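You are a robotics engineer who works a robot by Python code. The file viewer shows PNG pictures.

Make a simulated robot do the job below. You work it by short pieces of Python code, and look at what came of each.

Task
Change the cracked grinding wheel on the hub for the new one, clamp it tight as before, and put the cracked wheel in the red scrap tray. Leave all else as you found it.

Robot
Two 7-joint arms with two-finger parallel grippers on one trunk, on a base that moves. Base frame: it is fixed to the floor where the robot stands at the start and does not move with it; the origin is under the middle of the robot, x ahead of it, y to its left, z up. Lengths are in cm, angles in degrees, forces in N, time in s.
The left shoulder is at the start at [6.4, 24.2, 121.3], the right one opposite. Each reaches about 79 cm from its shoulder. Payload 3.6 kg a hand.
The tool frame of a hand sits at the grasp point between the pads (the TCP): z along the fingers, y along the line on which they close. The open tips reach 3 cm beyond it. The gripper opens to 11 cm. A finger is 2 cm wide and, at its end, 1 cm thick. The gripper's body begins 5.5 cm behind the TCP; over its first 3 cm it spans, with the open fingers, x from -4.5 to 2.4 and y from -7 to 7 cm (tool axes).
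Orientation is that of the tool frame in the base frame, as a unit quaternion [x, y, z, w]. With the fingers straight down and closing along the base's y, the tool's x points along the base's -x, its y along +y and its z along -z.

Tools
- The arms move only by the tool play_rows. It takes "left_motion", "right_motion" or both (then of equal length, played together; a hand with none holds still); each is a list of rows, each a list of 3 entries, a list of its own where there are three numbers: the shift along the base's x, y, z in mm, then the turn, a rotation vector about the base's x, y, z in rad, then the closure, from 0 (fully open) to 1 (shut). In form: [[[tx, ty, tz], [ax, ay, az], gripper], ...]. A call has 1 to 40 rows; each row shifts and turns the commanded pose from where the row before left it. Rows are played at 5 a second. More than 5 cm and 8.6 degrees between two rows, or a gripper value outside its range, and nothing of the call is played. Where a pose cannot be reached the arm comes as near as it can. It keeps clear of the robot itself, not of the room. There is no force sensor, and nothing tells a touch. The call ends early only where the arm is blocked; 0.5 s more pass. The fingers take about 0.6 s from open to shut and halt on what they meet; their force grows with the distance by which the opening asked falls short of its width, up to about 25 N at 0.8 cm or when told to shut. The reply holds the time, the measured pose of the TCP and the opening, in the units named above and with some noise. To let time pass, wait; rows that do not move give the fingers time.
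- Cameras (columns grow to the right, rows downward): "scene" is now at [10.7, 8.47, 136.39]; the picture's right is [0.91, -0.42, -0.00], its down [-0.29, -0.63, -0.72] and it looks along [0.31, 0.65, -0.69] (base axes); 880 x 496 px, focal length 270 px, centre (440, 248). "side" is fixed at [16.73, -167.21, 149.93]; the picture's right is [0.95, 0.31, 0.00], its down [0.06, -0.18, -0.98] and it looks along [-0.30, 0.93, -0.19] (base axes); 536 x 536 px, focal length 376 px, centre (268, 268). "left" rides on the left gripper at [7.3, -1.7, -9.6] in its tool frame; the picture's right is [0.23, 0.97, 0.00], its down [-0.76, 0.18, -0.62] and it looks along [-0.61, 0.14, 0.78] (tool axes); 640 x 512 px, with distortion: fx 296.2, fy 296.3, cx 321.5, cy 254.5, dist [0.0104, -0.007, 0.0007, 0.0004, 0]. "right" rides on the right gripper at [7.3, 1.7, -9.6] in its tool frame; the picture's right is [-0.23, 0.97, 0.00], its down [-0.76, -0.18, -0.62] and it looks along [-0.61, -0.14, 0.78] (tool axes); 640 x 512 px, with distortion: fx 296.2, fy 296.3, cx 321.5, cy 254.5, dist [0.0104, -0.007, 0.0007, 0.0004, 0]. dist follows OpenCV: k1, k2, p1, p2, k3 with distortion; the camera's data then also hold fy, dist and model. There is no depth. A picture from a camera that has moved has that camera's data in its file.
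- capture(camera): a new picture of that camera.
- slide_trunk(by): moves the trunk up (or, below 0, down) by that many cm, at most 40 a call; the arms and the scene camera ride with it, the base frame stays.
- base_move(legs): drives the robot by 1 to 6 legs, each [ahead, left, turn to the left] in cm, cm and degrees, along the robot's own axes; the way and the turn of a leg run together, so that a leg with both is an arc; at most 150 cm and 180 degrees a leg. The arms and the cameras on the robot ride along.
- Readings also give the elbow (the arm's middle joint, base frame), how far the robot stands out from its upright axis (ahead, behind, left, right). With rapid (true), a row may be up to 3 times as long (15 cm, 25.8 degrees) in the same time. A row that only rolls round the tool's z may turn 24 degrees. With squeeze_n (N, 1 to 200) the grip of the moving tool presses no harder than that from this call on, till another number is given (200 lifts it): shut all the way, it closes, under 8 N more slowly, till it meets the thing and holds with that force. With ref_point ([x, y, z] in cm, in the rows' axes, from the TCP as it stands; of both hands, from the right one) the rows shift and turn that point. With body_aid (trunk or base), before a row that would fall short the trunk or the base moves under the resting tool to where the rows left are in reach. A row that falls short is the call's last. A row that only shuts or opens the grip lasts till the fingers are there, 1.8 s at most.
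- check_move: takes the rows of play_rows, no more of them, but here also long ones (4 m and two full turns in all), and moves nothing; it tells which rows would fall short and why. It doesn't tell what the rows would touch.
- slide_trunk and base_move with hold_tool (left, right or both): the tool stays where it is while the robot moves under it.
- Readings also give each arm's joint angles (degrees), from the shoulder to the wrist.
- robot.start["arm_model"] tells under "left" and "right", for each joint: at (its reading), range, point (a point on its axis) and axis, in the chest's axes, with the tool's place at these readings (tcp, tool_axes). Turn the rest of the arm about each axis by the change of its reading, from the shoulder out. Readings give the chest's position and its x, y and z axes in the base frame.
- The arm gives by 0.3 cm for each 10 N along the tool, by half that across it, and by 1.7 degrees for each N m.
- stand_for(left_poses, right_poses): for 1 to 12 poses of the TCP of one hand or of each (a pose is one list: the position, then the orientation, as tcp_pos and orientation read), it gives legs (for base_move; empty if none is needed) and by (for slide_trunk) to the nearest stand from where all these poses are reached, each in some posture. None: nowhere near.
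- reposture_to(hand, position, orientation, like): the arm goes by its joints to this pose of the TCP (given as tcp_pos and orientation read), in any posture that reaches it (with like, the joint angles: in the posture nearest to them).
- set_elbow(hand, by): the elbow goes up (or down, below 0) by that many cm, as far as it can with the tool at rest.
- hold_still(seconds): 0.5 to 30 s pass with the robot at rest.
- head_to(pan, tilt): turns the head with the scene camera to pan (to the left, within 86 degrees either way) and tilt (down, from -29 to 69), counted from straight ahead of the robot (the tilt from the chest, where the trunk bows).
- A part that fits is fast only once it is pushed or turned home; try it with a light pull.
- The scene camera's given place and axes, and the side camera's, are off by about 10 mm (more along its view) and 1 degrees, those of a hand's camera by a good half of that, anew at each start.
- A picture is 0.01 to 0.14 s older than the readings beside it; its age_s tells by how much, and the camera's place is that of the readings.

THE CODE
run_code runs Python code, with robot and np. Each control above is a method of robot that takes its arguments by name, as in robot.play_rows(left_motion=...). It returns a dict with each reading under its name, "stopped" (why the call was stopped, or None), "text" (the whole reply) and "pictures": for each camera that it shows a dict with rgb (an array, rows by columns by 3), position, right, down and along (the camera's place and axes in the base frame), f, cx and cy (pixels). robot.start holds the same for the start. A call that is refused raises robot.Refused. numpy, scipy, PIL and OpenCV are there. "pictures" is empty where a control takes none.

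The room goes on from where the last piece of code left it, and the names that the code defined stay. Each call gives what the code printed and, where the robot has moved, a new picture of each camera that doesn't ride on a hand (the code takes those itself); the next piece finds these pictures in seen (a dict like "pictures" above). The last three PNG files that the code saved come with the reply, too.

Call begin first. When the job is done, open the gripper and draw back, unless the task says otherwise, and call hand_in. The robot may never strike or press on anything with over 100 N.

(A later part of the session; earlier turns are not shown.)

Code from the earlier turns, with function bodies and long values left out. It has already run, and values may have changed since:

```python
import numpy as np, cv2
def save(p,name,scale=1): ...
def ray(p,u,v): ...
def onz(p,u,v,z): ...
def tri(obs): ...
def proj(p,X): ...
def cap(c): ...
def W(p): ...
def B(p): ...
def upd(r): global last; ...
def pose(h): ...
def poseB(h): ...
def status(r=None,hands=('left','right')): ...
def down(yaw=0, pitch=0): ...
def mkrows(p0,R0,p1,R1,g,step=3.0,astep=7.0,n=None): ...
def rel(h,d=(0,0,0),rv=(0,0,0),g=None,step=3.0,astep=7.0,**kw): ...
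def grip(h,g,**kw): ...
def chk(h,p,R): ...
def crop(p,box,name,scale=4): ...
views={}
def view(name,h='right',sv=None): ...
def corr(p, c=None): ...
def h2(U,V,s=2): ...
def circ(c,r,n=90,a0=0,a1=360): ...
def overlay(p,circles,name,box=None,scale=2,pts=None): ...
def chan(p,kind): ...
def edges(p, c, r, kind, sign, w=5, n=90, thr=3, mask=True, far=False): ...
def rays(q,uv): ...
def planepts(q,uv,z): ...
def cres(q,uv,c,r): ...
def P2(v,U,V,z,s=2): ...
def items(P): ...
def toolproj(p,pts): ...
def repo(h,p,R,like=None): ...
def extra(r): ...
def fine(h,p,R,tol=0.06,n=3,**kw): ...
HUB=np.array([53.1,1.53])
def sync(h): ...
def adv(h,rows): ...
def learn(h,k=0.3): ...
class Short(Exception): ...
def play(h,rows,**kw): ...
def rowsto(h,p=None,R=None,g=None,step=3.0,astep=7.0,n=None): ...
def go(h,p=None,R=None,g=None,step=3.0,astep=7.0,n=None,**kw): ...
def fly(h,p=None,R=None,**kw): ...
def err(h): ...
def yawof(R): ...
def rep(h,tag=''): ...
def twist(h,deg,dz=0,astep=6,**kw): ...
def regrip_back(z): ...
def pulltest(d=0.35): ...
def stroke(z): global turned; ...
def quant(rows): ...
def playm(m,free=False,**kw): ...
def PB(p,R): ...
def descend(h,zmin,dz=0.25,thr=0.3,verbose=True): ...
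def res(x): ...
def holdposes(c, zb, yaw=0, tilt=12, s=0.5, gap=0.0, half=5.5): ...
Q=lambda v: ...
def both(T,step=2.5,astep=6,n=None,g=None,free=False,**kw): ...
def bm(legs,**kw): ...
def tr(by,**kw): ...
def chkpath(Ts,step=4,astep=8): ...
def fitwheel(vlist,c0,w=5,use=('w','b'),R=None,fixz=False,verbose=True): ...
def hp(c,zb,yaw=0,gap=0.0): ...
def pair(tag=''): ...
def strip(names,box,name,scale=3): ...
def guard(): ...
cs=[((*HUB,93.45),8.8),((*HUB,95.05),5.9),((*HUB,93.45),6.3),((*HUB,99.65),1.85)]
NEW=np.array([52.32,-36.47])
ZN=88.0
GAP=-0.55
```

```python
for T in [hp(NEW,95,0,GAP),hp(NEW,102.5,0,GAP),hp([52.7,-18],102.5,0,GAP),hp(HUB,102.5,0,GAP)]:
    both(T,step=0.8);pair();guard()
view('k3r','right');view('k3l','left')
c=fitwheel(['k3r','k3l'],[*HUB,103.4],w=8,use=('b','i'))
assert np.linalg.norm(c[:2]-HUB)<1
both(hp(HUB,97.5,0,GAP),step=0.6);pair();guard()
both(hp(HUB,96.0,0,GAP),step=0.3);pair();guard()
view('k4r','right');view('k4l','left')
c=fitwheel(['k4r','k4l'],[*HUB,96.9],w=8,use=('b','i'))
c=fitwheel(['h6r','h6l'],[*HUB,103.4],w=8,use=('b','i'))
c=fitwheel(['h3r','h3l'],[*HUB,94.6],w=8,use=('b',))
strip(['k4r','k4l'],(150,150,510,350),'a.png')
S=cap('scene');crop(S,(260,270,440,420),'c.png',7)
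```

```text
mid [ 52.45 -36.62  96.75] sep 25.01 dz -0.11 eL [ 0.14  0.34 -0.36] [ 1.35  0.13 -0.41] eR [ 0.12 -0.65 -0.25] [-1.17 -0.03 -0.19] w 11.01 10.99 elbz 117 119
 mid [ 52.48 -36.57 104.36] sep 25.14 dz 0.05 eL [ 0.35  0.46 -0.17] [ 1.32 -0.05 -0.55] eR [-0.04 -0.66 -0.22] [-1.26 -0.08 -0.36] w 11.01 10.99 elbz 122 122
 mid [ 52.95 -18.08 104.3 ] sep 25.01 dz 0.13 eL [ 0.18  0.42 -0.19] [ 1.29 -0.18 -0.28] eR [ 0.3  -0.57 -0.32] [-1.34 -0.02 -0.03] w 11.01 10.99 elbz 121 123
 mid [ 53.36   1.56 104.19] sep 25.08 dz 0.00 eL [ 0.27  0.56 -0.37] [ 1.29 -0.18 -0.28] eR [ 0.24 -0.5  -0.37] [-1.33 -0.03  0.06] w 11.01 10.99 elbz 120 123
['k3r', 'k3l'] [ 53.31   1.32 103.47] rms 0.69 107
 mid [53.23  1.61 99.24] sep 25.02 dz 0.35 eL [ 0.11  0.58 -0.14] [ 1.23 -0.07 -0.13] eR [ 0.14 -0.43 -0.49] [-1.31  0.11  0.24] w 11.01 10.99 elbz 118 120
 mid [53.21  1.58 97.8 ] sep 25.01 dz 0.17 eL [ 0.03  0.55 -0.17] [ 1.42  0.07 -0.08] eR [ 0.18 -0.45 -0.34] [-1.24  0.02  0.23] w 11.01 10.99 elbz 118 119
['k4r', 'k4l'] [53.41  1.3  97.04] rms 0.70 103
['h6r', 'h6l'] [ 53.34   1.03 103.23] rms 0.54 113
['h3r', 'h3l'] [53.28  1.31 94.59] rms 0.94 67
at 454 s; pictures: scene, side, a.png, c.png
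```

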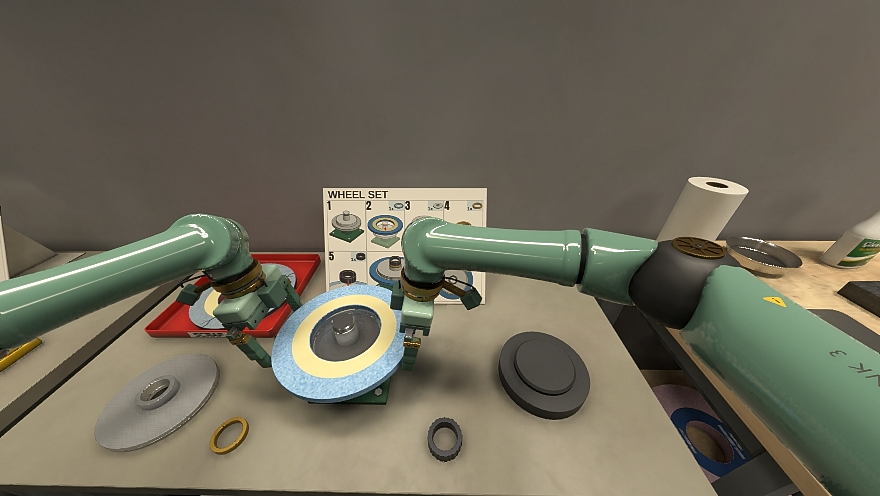

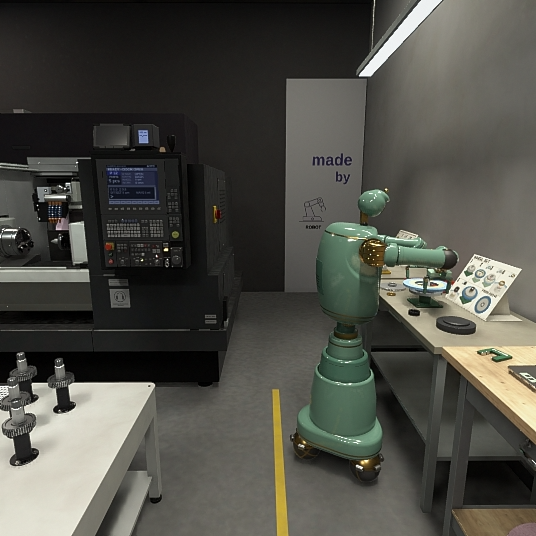

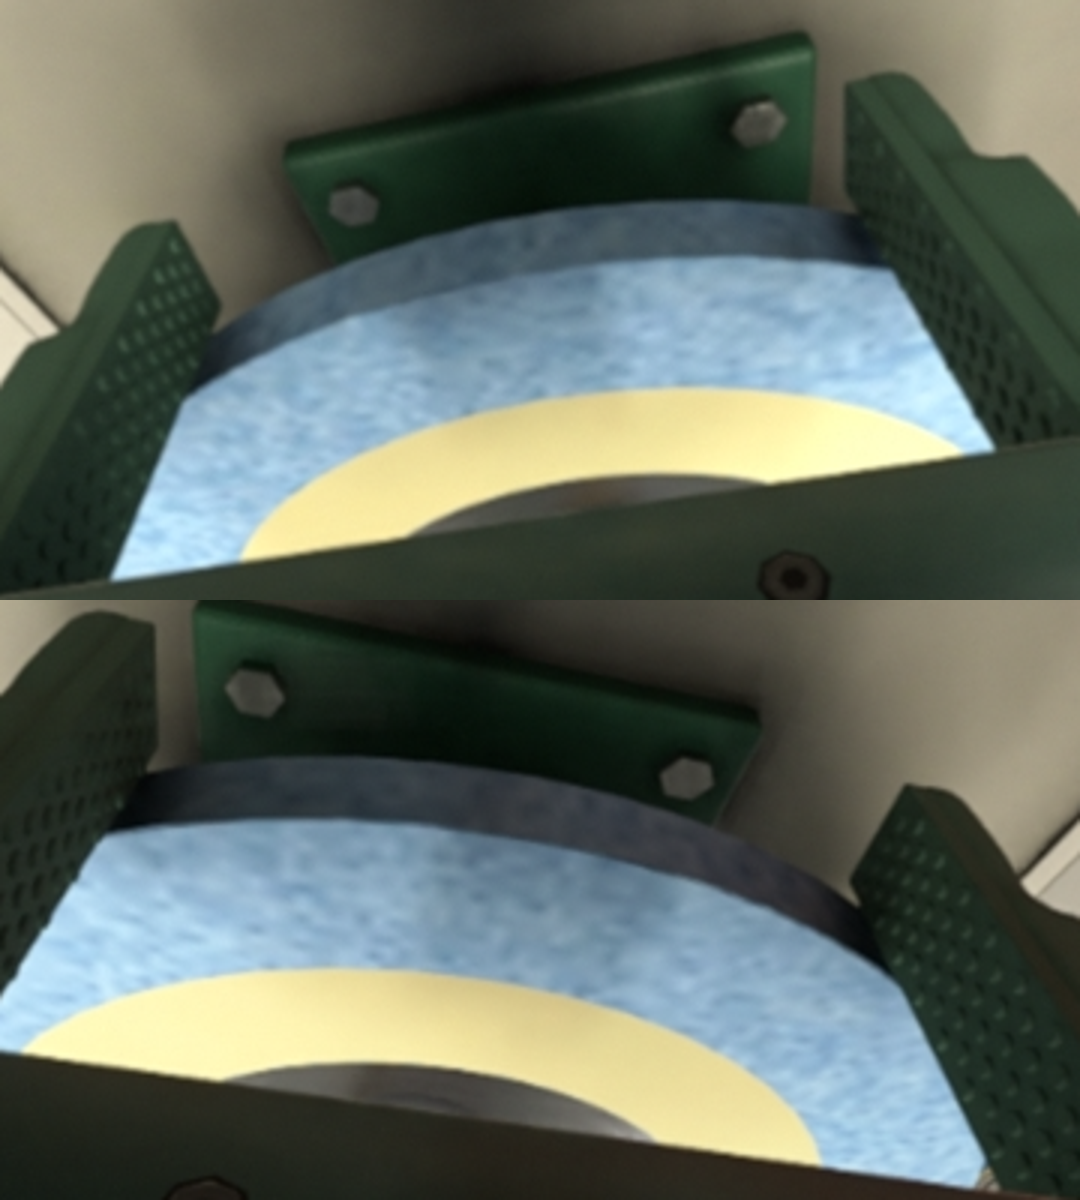

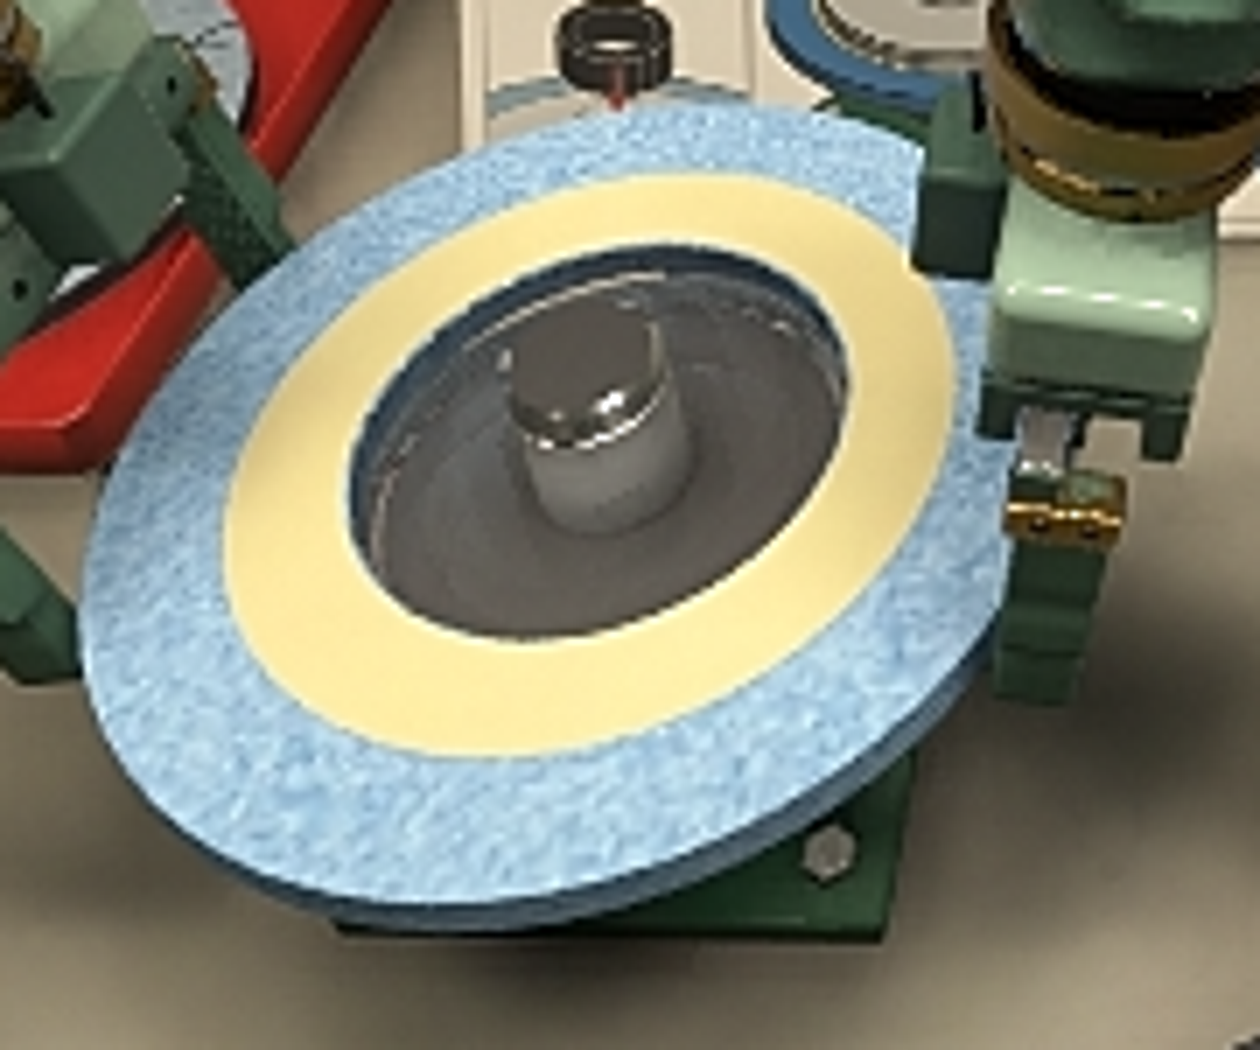

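```python
C=HUB+[-0.08,0]
for z in [95.6,95.3,95.0,94.7,94.4,94.1,93.8,93.55,93.35]:
    both(hp(C,z,0,GAP),step=0.1);pair(z)
    if max(err('left')[0][2],err('right')[0][2])>0.2: print('contact');break
view('k5r','right');view('k5l','left')
strip(['h3r','k5r'],(170,190,510,350),'a.png',2.5);strip(['h3l','k5l'],(150,180,490,340),'b.png',2.5)
S=cap('scene');crop(S,(260,270,440,420),'c.png',7)
```

```text
95.6 mid [53.25  1.65 97.41] sep 25.17 dz 0.04 eL [ 0.24  0.7  -0.23] [ 1.39 -0.08  0.03] eR [ 0.21 -0.45 -0.27] [-1.33 -0.05  0.22] w 11.01 10.99 elbz 117 119
95.3 mid [53.28  1.55 97.16] sep 24.95 dz 0.13 eL [ 0.34  0.49 -0.13] [ 1.32 -0.02 -0.3 ] eR [ 0.18 -0.44 -0.26] [-1.36 -0.2   0.11] w 11.01 10.99 elbz 117 119
95.0 mid [53.19  1.62 96.83] sep 25.09 dz 0.21 eL [ 0.18  0.62 -0.12] [ 1.23 -0.08 -0.23] eR [ 0.16 -0.44 -0.33] [-1.17 -0.05  0.06] w 11.01 10.99 elbz 117 119
94.7 mid [53.14  1.64 96.48] sep 25.10 dz 0.07 eL [ 0.09  0.65 -0.24] [ 1.34  0.14 -0.32] eR [ 0.15 -0.43 -0.31] [-1.17 -0.05  0.06] w 11.01 10.99 elbz 117 119
94.4 mid [53.06  1.57 96.21] sep 25.24 dz 0.17 eL [ 0.06  0.65 -0.16] [ 1.32 -0.   -0.14] eR [ 0.02 -0.57 -0.33] [-1.17 -0.05  0.06] w 11.01 10.99 elbz 117 118
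94.1 mid [53.1   1.51 95.82] sep 25.16 dz 0.25 eL [ 0.1   0.55 -0.21] [ 1.42  0.05 -0.24] eR [ 0.05 -0.59 -0.46] [-1.31  0.13  0.08] w 11.01 10.99 elbz 117 118
93.8 mid [53.15  1.64 95.61] sep 25.15 dz 0.15 eL [ 0.08  0.68 -0.17] [ 1.32 -0.   -0.14] eR [ 0.19 -0.45 -0.32] [-1.31  0.13  0.08] w 11.01 10.99 elbz 117 118
93.55 mid [53.13  1.51 95.46] sep 25.17 dz 0.19 eL [ 0.13  0.55 -0.05] [ 1.32 -0.   -0.14] eR [ 0.08 -0.6  -0.24] [-1.17 -0.07  0.22] w 11.01 10.99 elbz 116 118
93.35 mid [53.13  1.51 95.46] sep 25.17 dz 0.19 eL [0.13 0.55 0.15] [ 1.32 -0.   -0.14] eR [ 0.08 -0.6  -0.04] [-1.17 -0.07  0.22] w 11.01 10.99 elbz 116 118
at 465 s; pictures: scene, side, a.png, b.png, c.png
```

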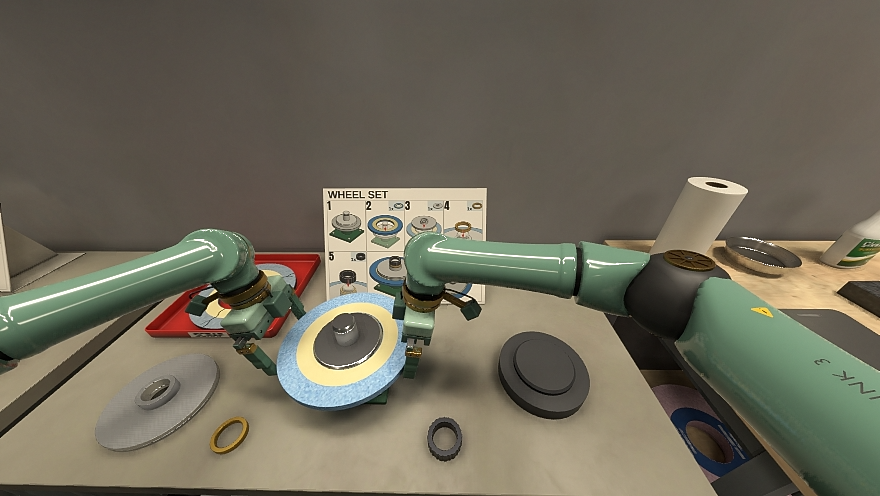

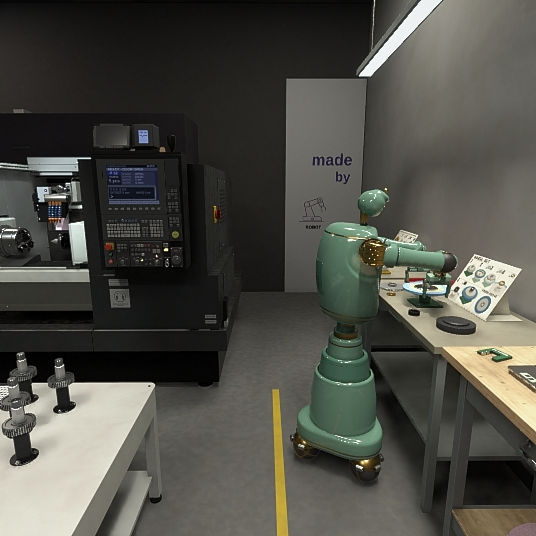

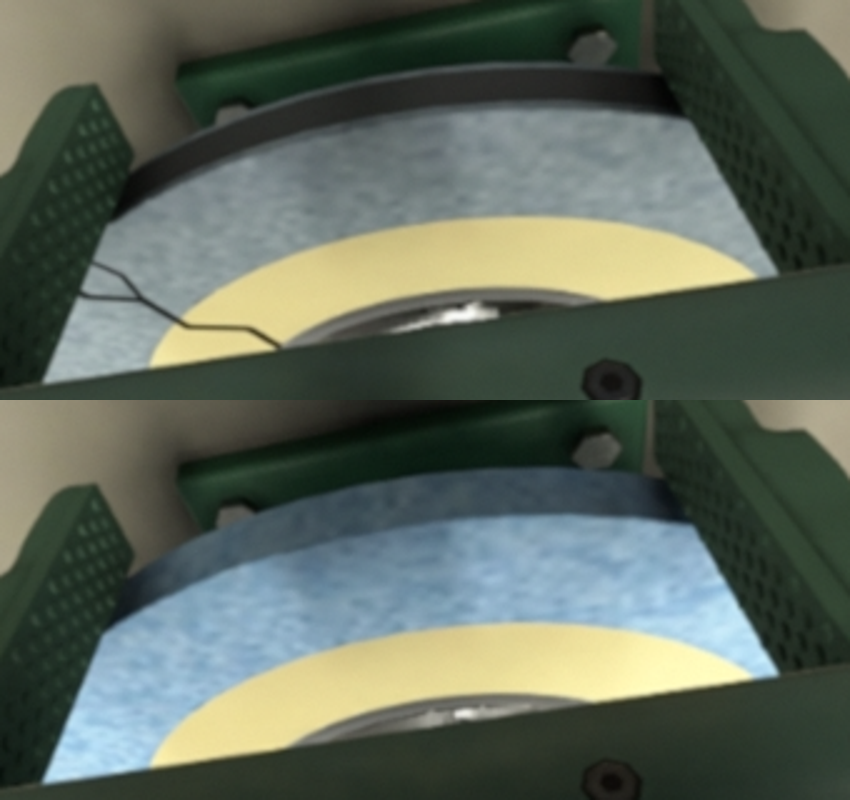

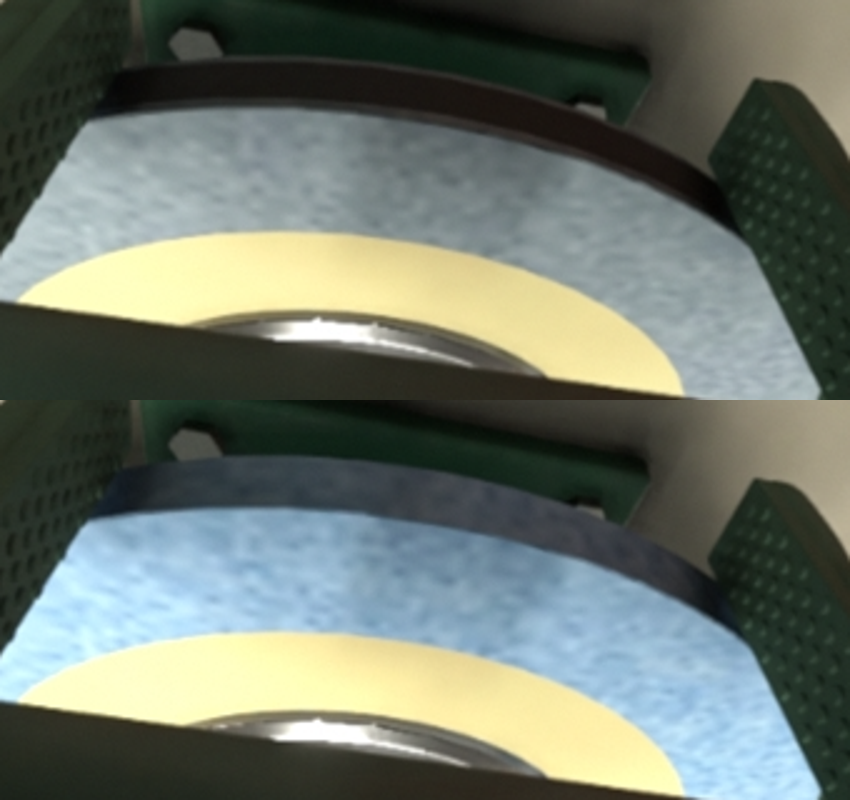

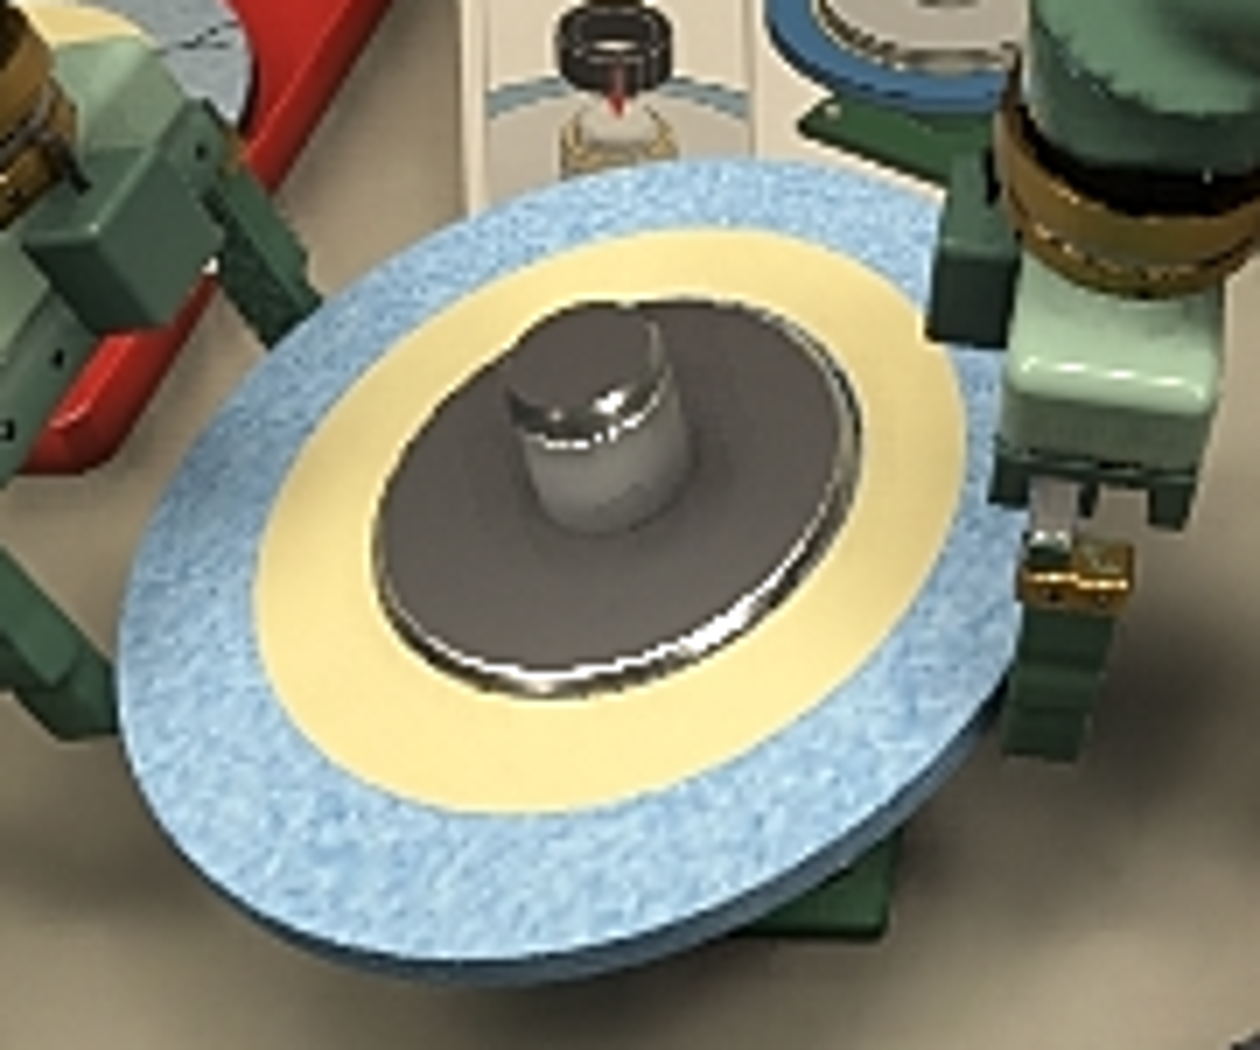

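```python
both(hp(C,93.1,0,GAP),step=0.1);pair('push')
both(hp(C,93.35,0,GAP),step=0.1)
both(hp(C,93.35,0,0.0),step=0.1);pair('ease')
both(hp(C,93.35,0,1.0),step=0.2);pair('open')
both(hp(C,103,0,1.5),step=1.5,free=True)
view('k6r','right',sv='a.png');view('k6l','left')
for vl in [['k6r'],['k6l'],['k6r','k6l']]: fitwheel(vl,[*HUB,94.65],use=('b',))
both({'left':([46,6,108],down(-90,12)),'right':([46,-32,108],down(90,12))},free=True)
tr(9);bm([[-2,17,-0.3]]);sync('left');sync('right');status()
```

```text
push mid [53.12  1.51 95.45] sep 25.18 dz 0.19 eL [0.12 0.56 0.39] [ 1.29 -0.16 -0.12] eR [ 0.07 -0.61  0.2 ] [-1.01 -0.1   0.22] w 11.01 10.99 elbz 116 118
ease mid [53.1   1.51 95.43] sep 25.25 dz 0.20 eL [0.12 0.04 0.12] [ 0.49 -0.03 -0.05] eR [ 0.04 -0.09 -0.08] [-0.44 -0.09  0.06] w 11.01 10.99 elbz 116 117
open mid [53.04  1.55 95.38] sep 27.28 dz 0.14 eL [0.08 0.11 0.04] [ 0.24 -0.07 -0.04] eR [-0.05 -0.06 -0.1 ] [-0.16  0.12  0.01] w 11.01 10.99 elbz 116 118
['k6r'] [53.17  1.58 94.38] rms 0.10 102
['k6l'] [53.25  1.29 94.34] rms 0.31 108
['k6r', 'k6l'] [53.2   1.45 94.47] rms 0.68 207
chest [  6.81 -16.85 130.71] [ 0.95  0.31 -0.06] [-42.4, 33.9] None
base [ 2.55 -0.05] 17.8 None [48.5, 30.1, 55.8, 50.9]
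left B [ 44.08  22.6  117.04] x [ 0.01  0.98 -0.21] y [ 1.   -0.01 -0.  ] z [-0.   -0.21 -0.98] w 11.01 J [92.2, 57.1, -79.0, 113.7, 134.8, -108.8, 2.0] elb [ 26.16  48.62 130.86]
right B [ 43.84 -15.49 116.96] x [-0.01 -0.98 -0.21] y [-1.    0.01  0.  ] z [ 0.    0.21 -0.98] w 10.99 J [99.7, 46.3, -88.2, 113.8, 131.7, -99.8, 8.7] elb [ 30.2  -44.81 133.45]
t 478.6 stopped None chest [  4.86  -0.17 130.65]
at 479 s; pictures: scene, side, a.png
```

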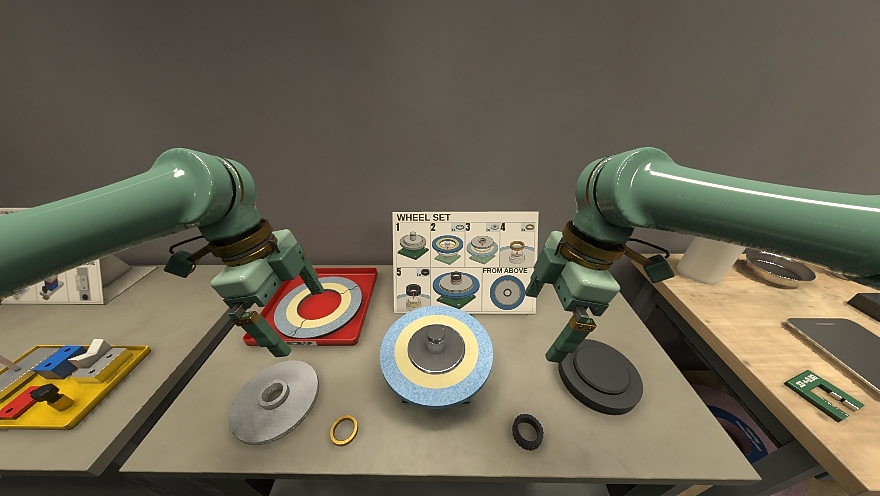

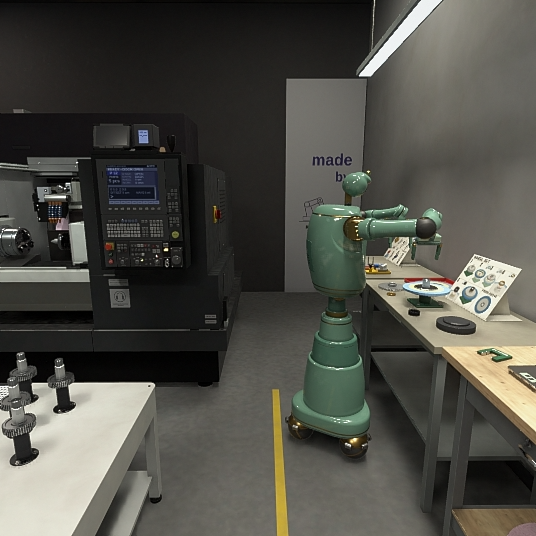

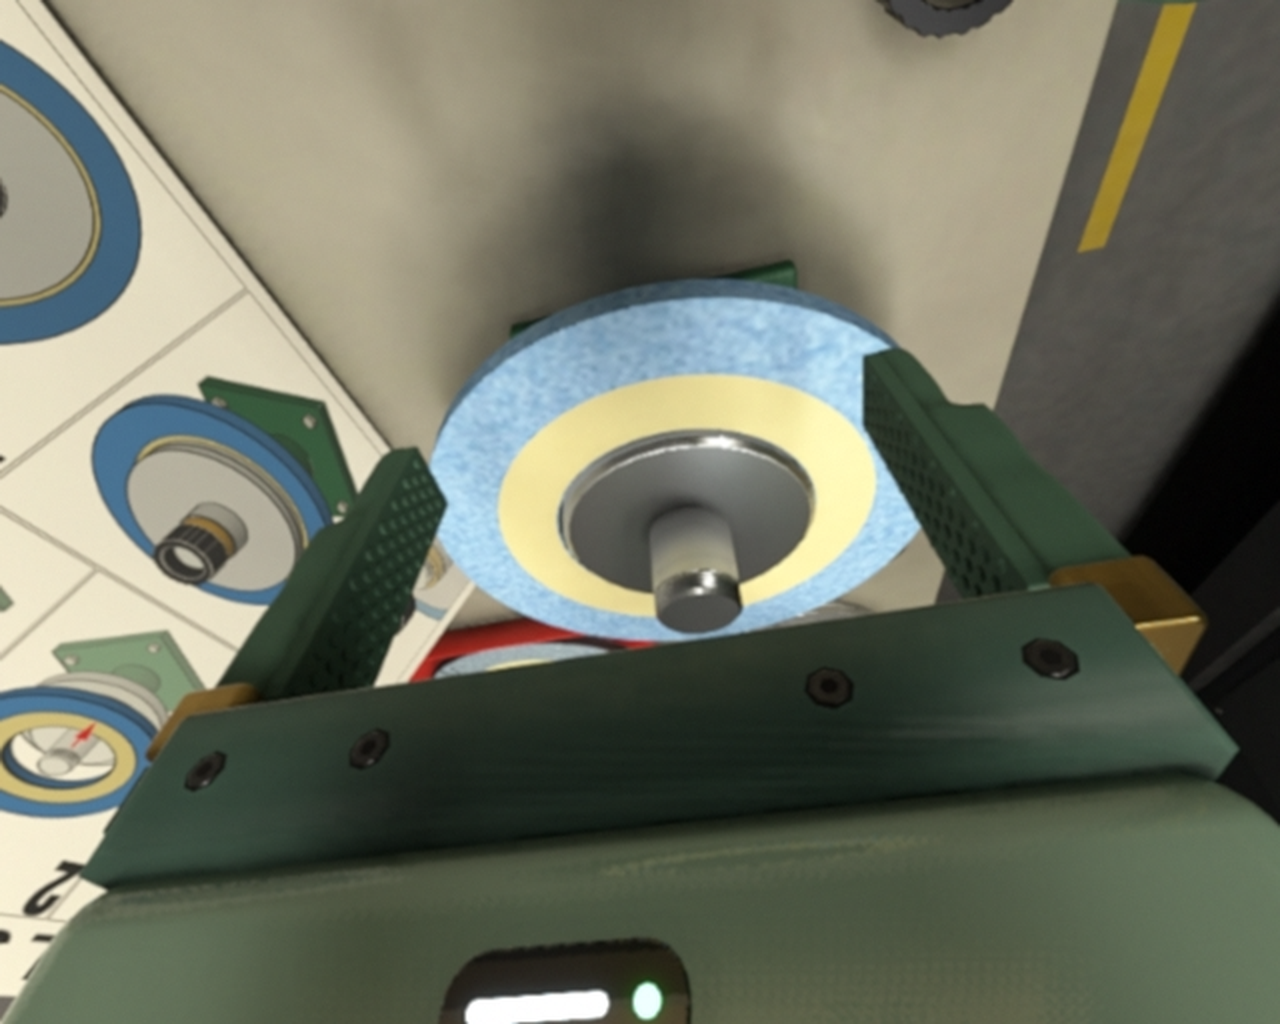

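```python
fly('right',[43,-19,104],down(60,35));status(hands=['right'])
fly('left',[*HUB,107],down(-70),g=0.25);status(hands=['left'])
p=view('m0','left');overlay(p,[((*HUB,99.65),1.85),((*HUB,94.65),9.29),((*HUB,95.05),5.9)],'a.png',(200,50,460,290),4)
overlay(views['g0'],[((*HUB,99.65),1.85)],'b.png',(200,50,460,290),4)
FP=np.array([46.05,36.97])
fly('left',[*FP,106],down(-70));fly('left',[*FP,96],step=2);fly('left',[*FP,92],step=1);fly('left',[*FP,90.3],step=0.5);rep('left')
go('left',[*FP,89.5],step=0.3);rep('left')
view('m1','left');strip(['f2','f6','m1'],(200,110,460,290),'c.png',2.5)
```

```text
right B [ 43.05 -19.15 104.15] x [-0.41 -0.71 -0.57] y [-0.87  0.5   0.  ] z [ 0.29  0.5  -0.82] w 10.99 J [69.7, 65.7, -84.9, 125.0, 87.0, -55.0, 14.7] elb [ 20.53 -51.74 124.53]
t 480.3 stopped None chest [  4.77  -0.16 130.74]
left B [ 53.22   1.59 106.99] x [-0.34  0.94 -0.  ] y [ 0.94  0.34 -0.  ] z [-0. -0. -1.] w 8.31 J [88.9, 9.4, -91.8, 73.3, 119.1, -104.3, 26.8] elb [ 38.    26.33 128.03]
t 482.6 stopped None chest [  4.75  -0.13 130.74]
 left p [46.1  36.99 90.26] yaw -69.9 err [ 0.03  0.02 -0.03] aerr [0.08 0.09 0.05] w 8.31 J7 -13.2
 left p [46.07 36.89 89.36] yaw -69.9 err [ 0.01 -0.08 -0.14] aerr [0.   0.01 0.05] w 8.31 J7 -13.6
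at 492 s; pictures: scene, side, a.png, b.png, c.png
```

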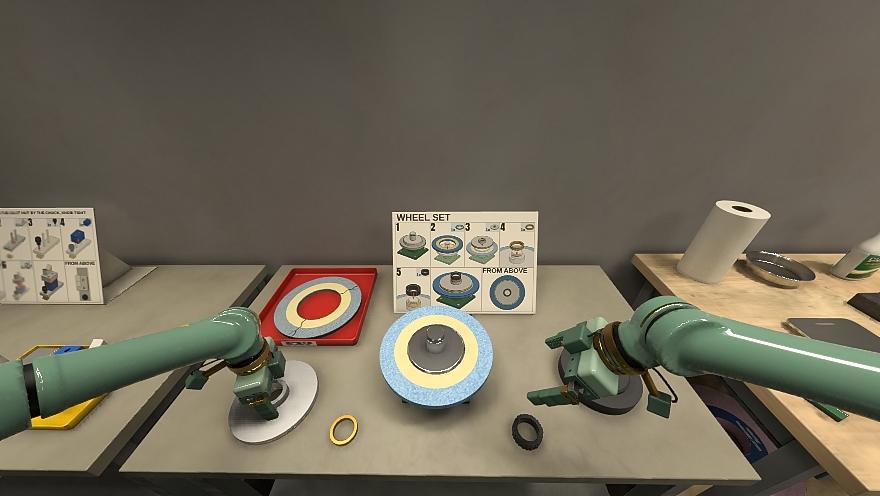

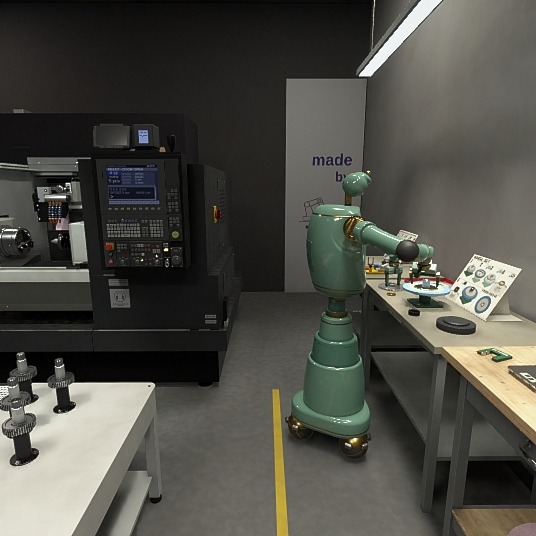

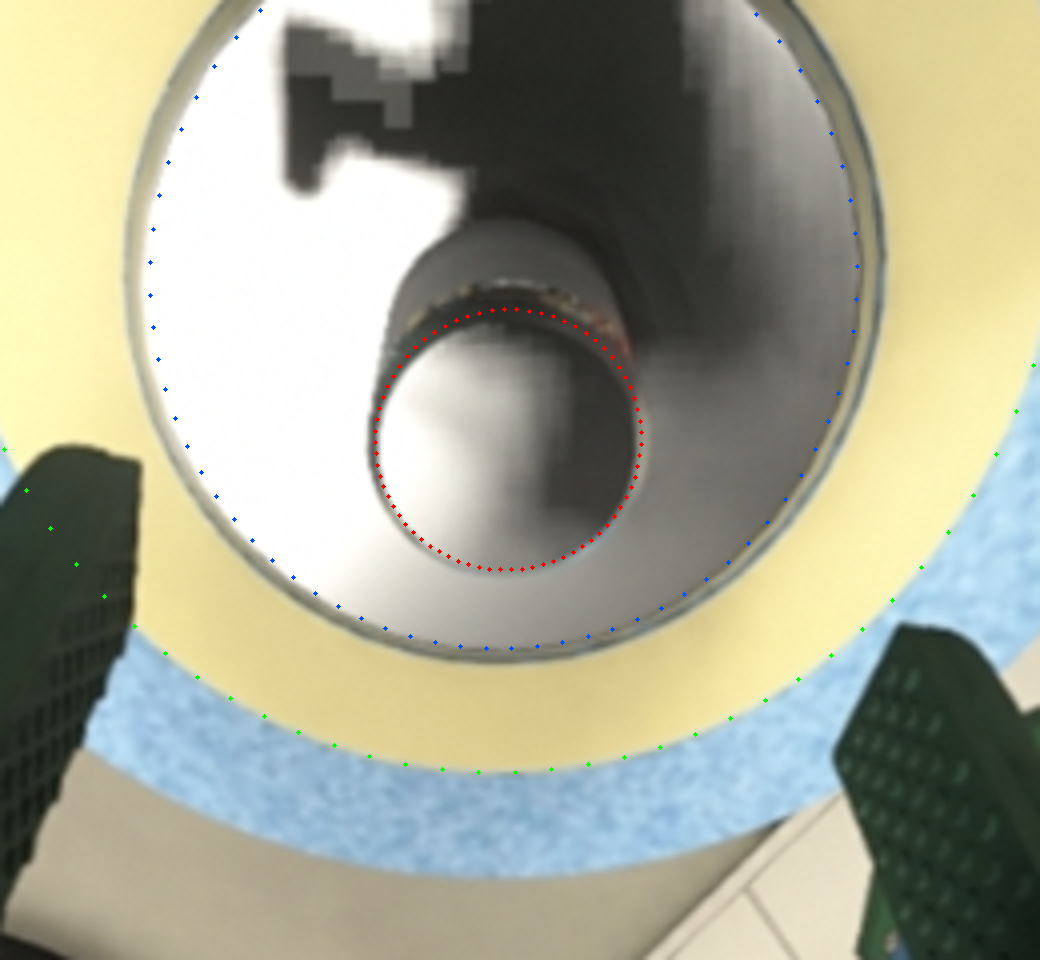

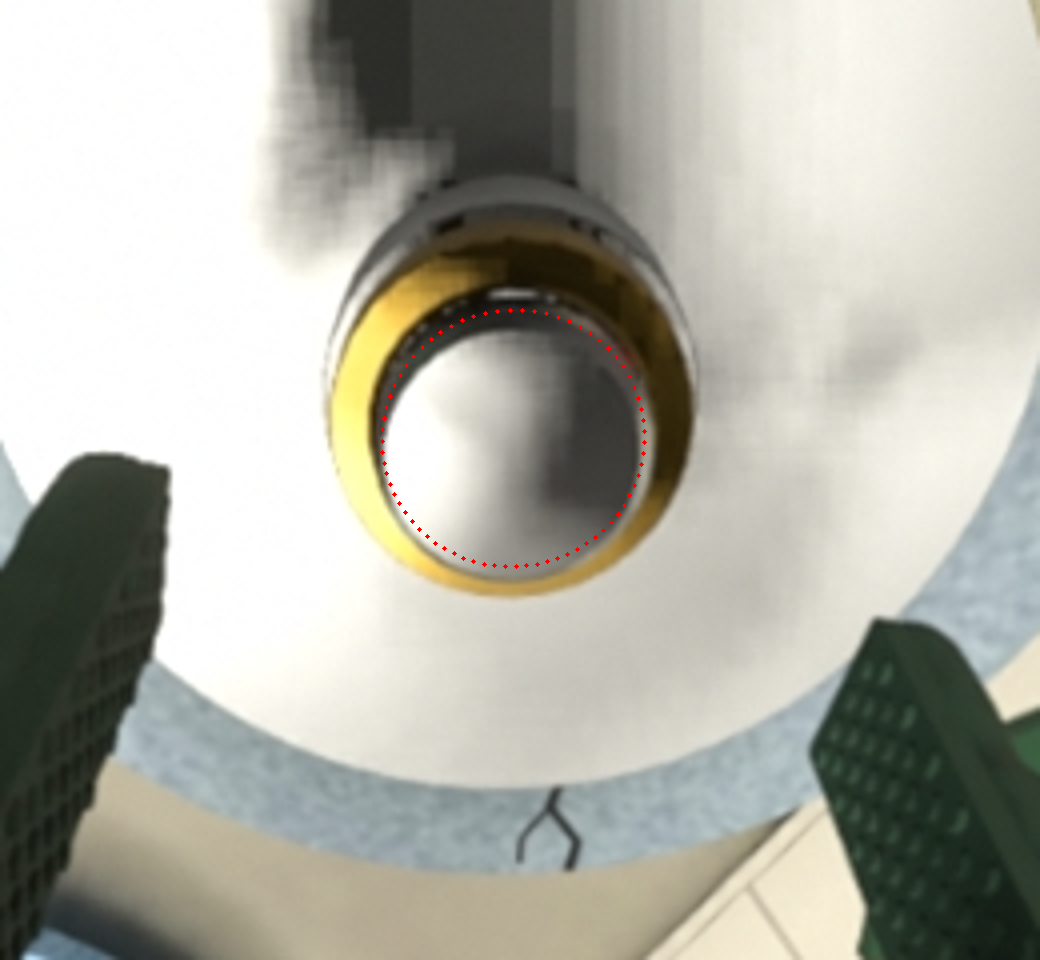

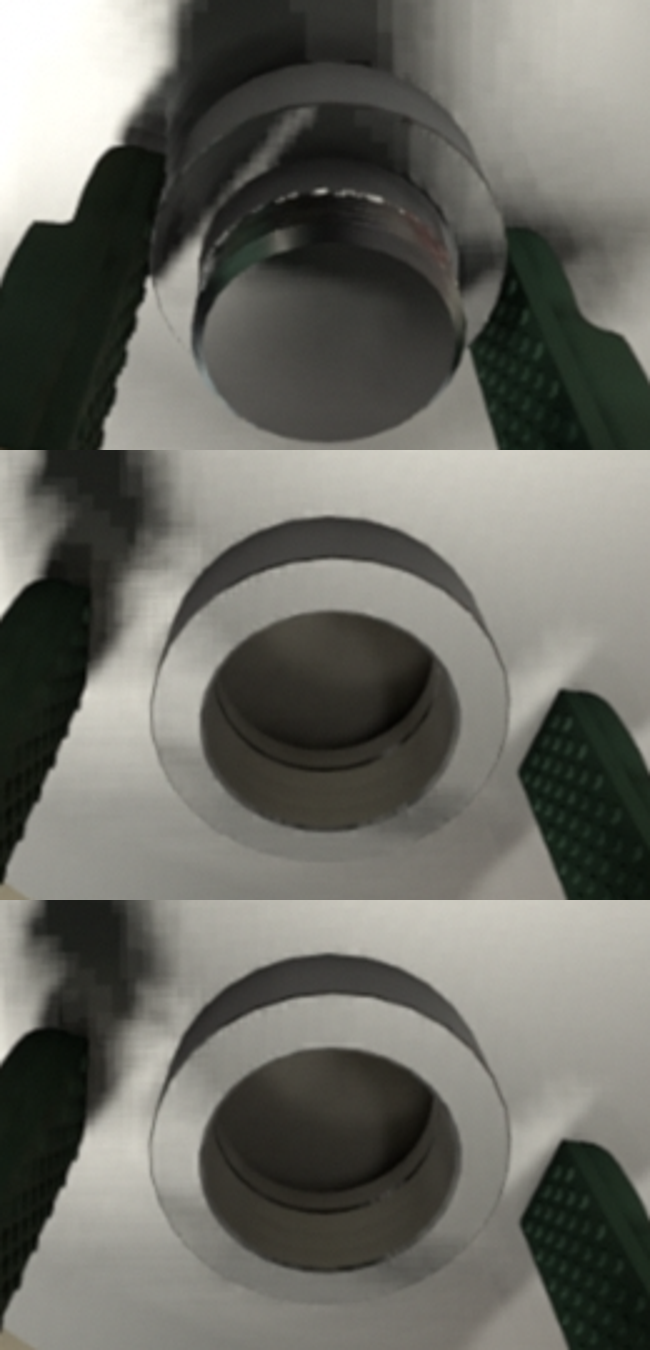

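```python
go('left',[46.0,37.12,89.6],step=0.2);rep('left')
grip('left',0.43);grip('left',1.0);rep('left','shut');zg=poseB('left')[0][2]
view('m2','left')
rel('left',(0,0,1.5),step=0.3);rep('left')
go('left',[46,37.1,107],step=1.5);go('left',[53.07,1.6,107],step=2);rep('left')
go('left',[53.07,1.6,105.3],step=0.5);rep('left')
view('m3','left');strip(['f4','m2','m3'],(200,110,460,290),'a.png',2.7)
p=view('m3r','right');crop(p,(240,140,480,350),'b.png',5)
```

```text
left p [46.1  37.08 89.53] yaw -69.9 err [ 0.1  -0.05 -0.07] aerr [ 0.01 -0.15  0.05] w 8.31 J7 -13.6
shut left p [46.   36.94 89.64] yaw -69.9 err [ 0.   -0.18  0.04] aerr [ 0.09 -0.07  0.05] w 5.74 J7 -13.6
 left p [46.14 36.85 91.06] yaw -69.9 err [ 0.14 -0.27 -0.04] aerr [0.   0.01 0.05] w 5.74 J7 -12.5
 left p [ 53.     1.39 106.8 ] yaw -69.9 err [-0.07 -0.21 -0.2 ] aerr [0.   0.01 0.05] w 5.74 J7 27.7
 left p [ 53.2    1.44 105.25] yaw -69.9 err [ 0.12 -0.16 -0.05] aerr [0.   0.01 0.05] w 5.74 J7 26.7
at 506 s; pictures: scene, side, a.png, b.png
```

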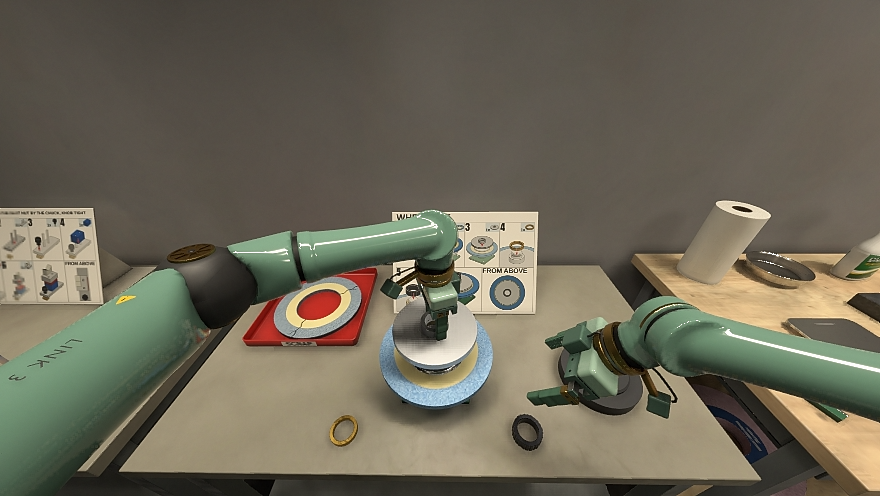

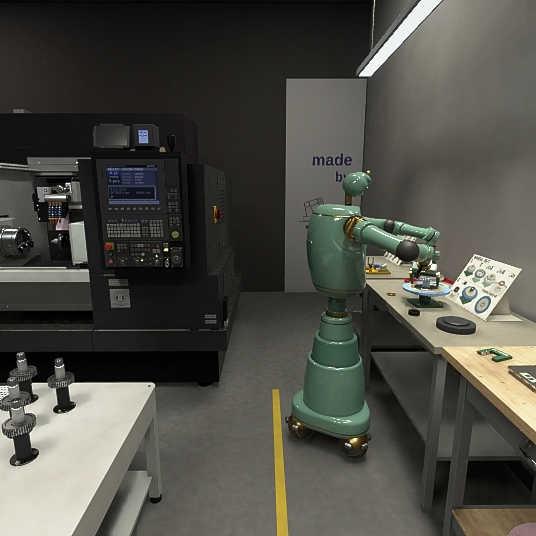

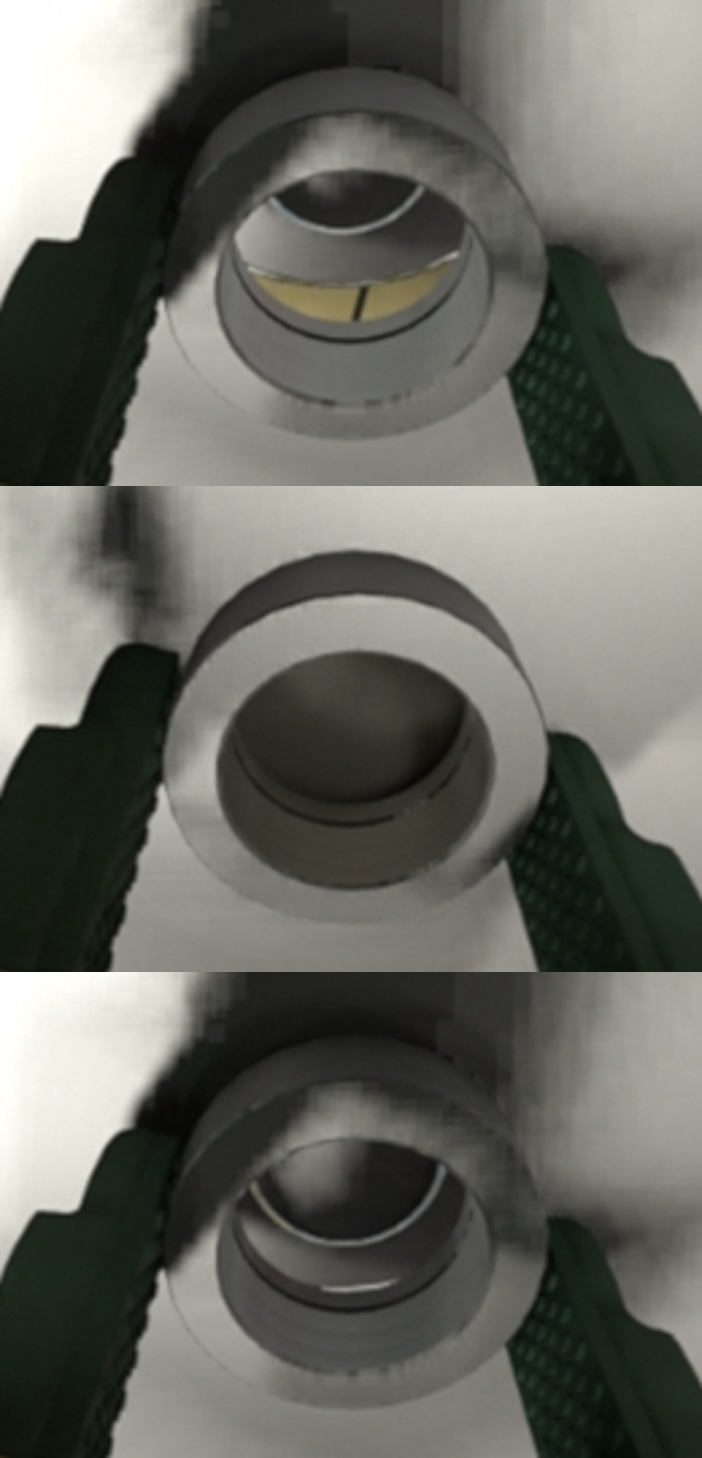

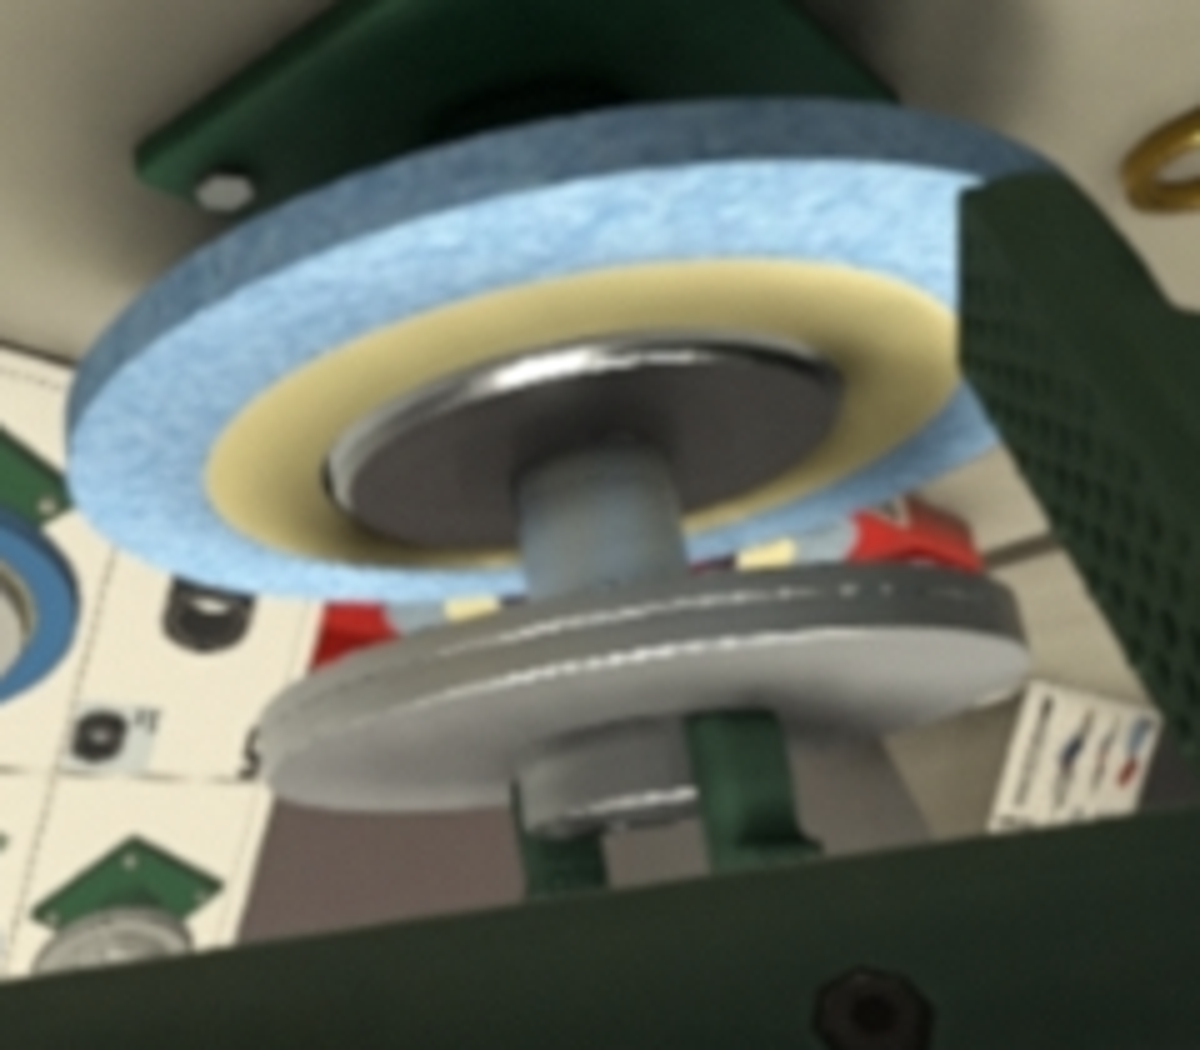

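```python
go('left',[53.04,1.7,104.7],step=0.2);rep('left')
ok=descend('left',99.0,dz=0.35,thr=0.4);print(ok)
view('m4','left');strip(['f2','m4'],(200,110,460,290),'a.png',3.2)
p=view('m4r','right');crop(p,(240,140,480,350),'b.png',5)
```

```text
left p [ 53.04   1.65 104.65] yaw -69.9 err [ 0.   -0.06 -0.05] aerr [0.08 0.09 0.05] w 5.74 J7 26.4
  cmd 104.35 [ 53.13   1.56 104.26] e -0.09
  cmd 104.00 [ 53.22   1.61 103.96] e -0.04
  cmd 103.65 [ 53.1    1.45 103.67] e 0.02
  cmd 103.30 [ 53.15   1.6  103.18] e -0.12
  cmd 102.95 [ 53.1    1.5  102.97] e 0.02
  cmd 102.60 [ 53.05   1.59 102.6 ] e 0.00
  cmd 102.25 [ 53.04   1.61 102.57] e 0.32
  cmd 101.90 [ 53.09   1.52 101.93] e 0.03
  cmd 101.55 [ 52.97   1.49 101.55] e 0.00
  cmd 101.20 [ 53.13   1.47 101.3 ] e 0.10
  cmd 100.85 [ 53.03   1.48 100.93] e 0.08
  cmd 100.50 [ 53.15   1.32 100.5 ] e 0.00
  cmd 100.15 [ 53.08   1.5  100.18] e 0.03
  cmd 99.80 [53.12  1.53 99.81] e 0.01
  cmd 99.45 [53.04  1.47 99.46] e 0.01
  cmd 99.10 [53.08  1.44 99.19] e 0.09
  cmd 98.75 [53.09  1.45 99.19] e 0.44
True
at 523 s; pictures: scene, side, a.png, b.png
```

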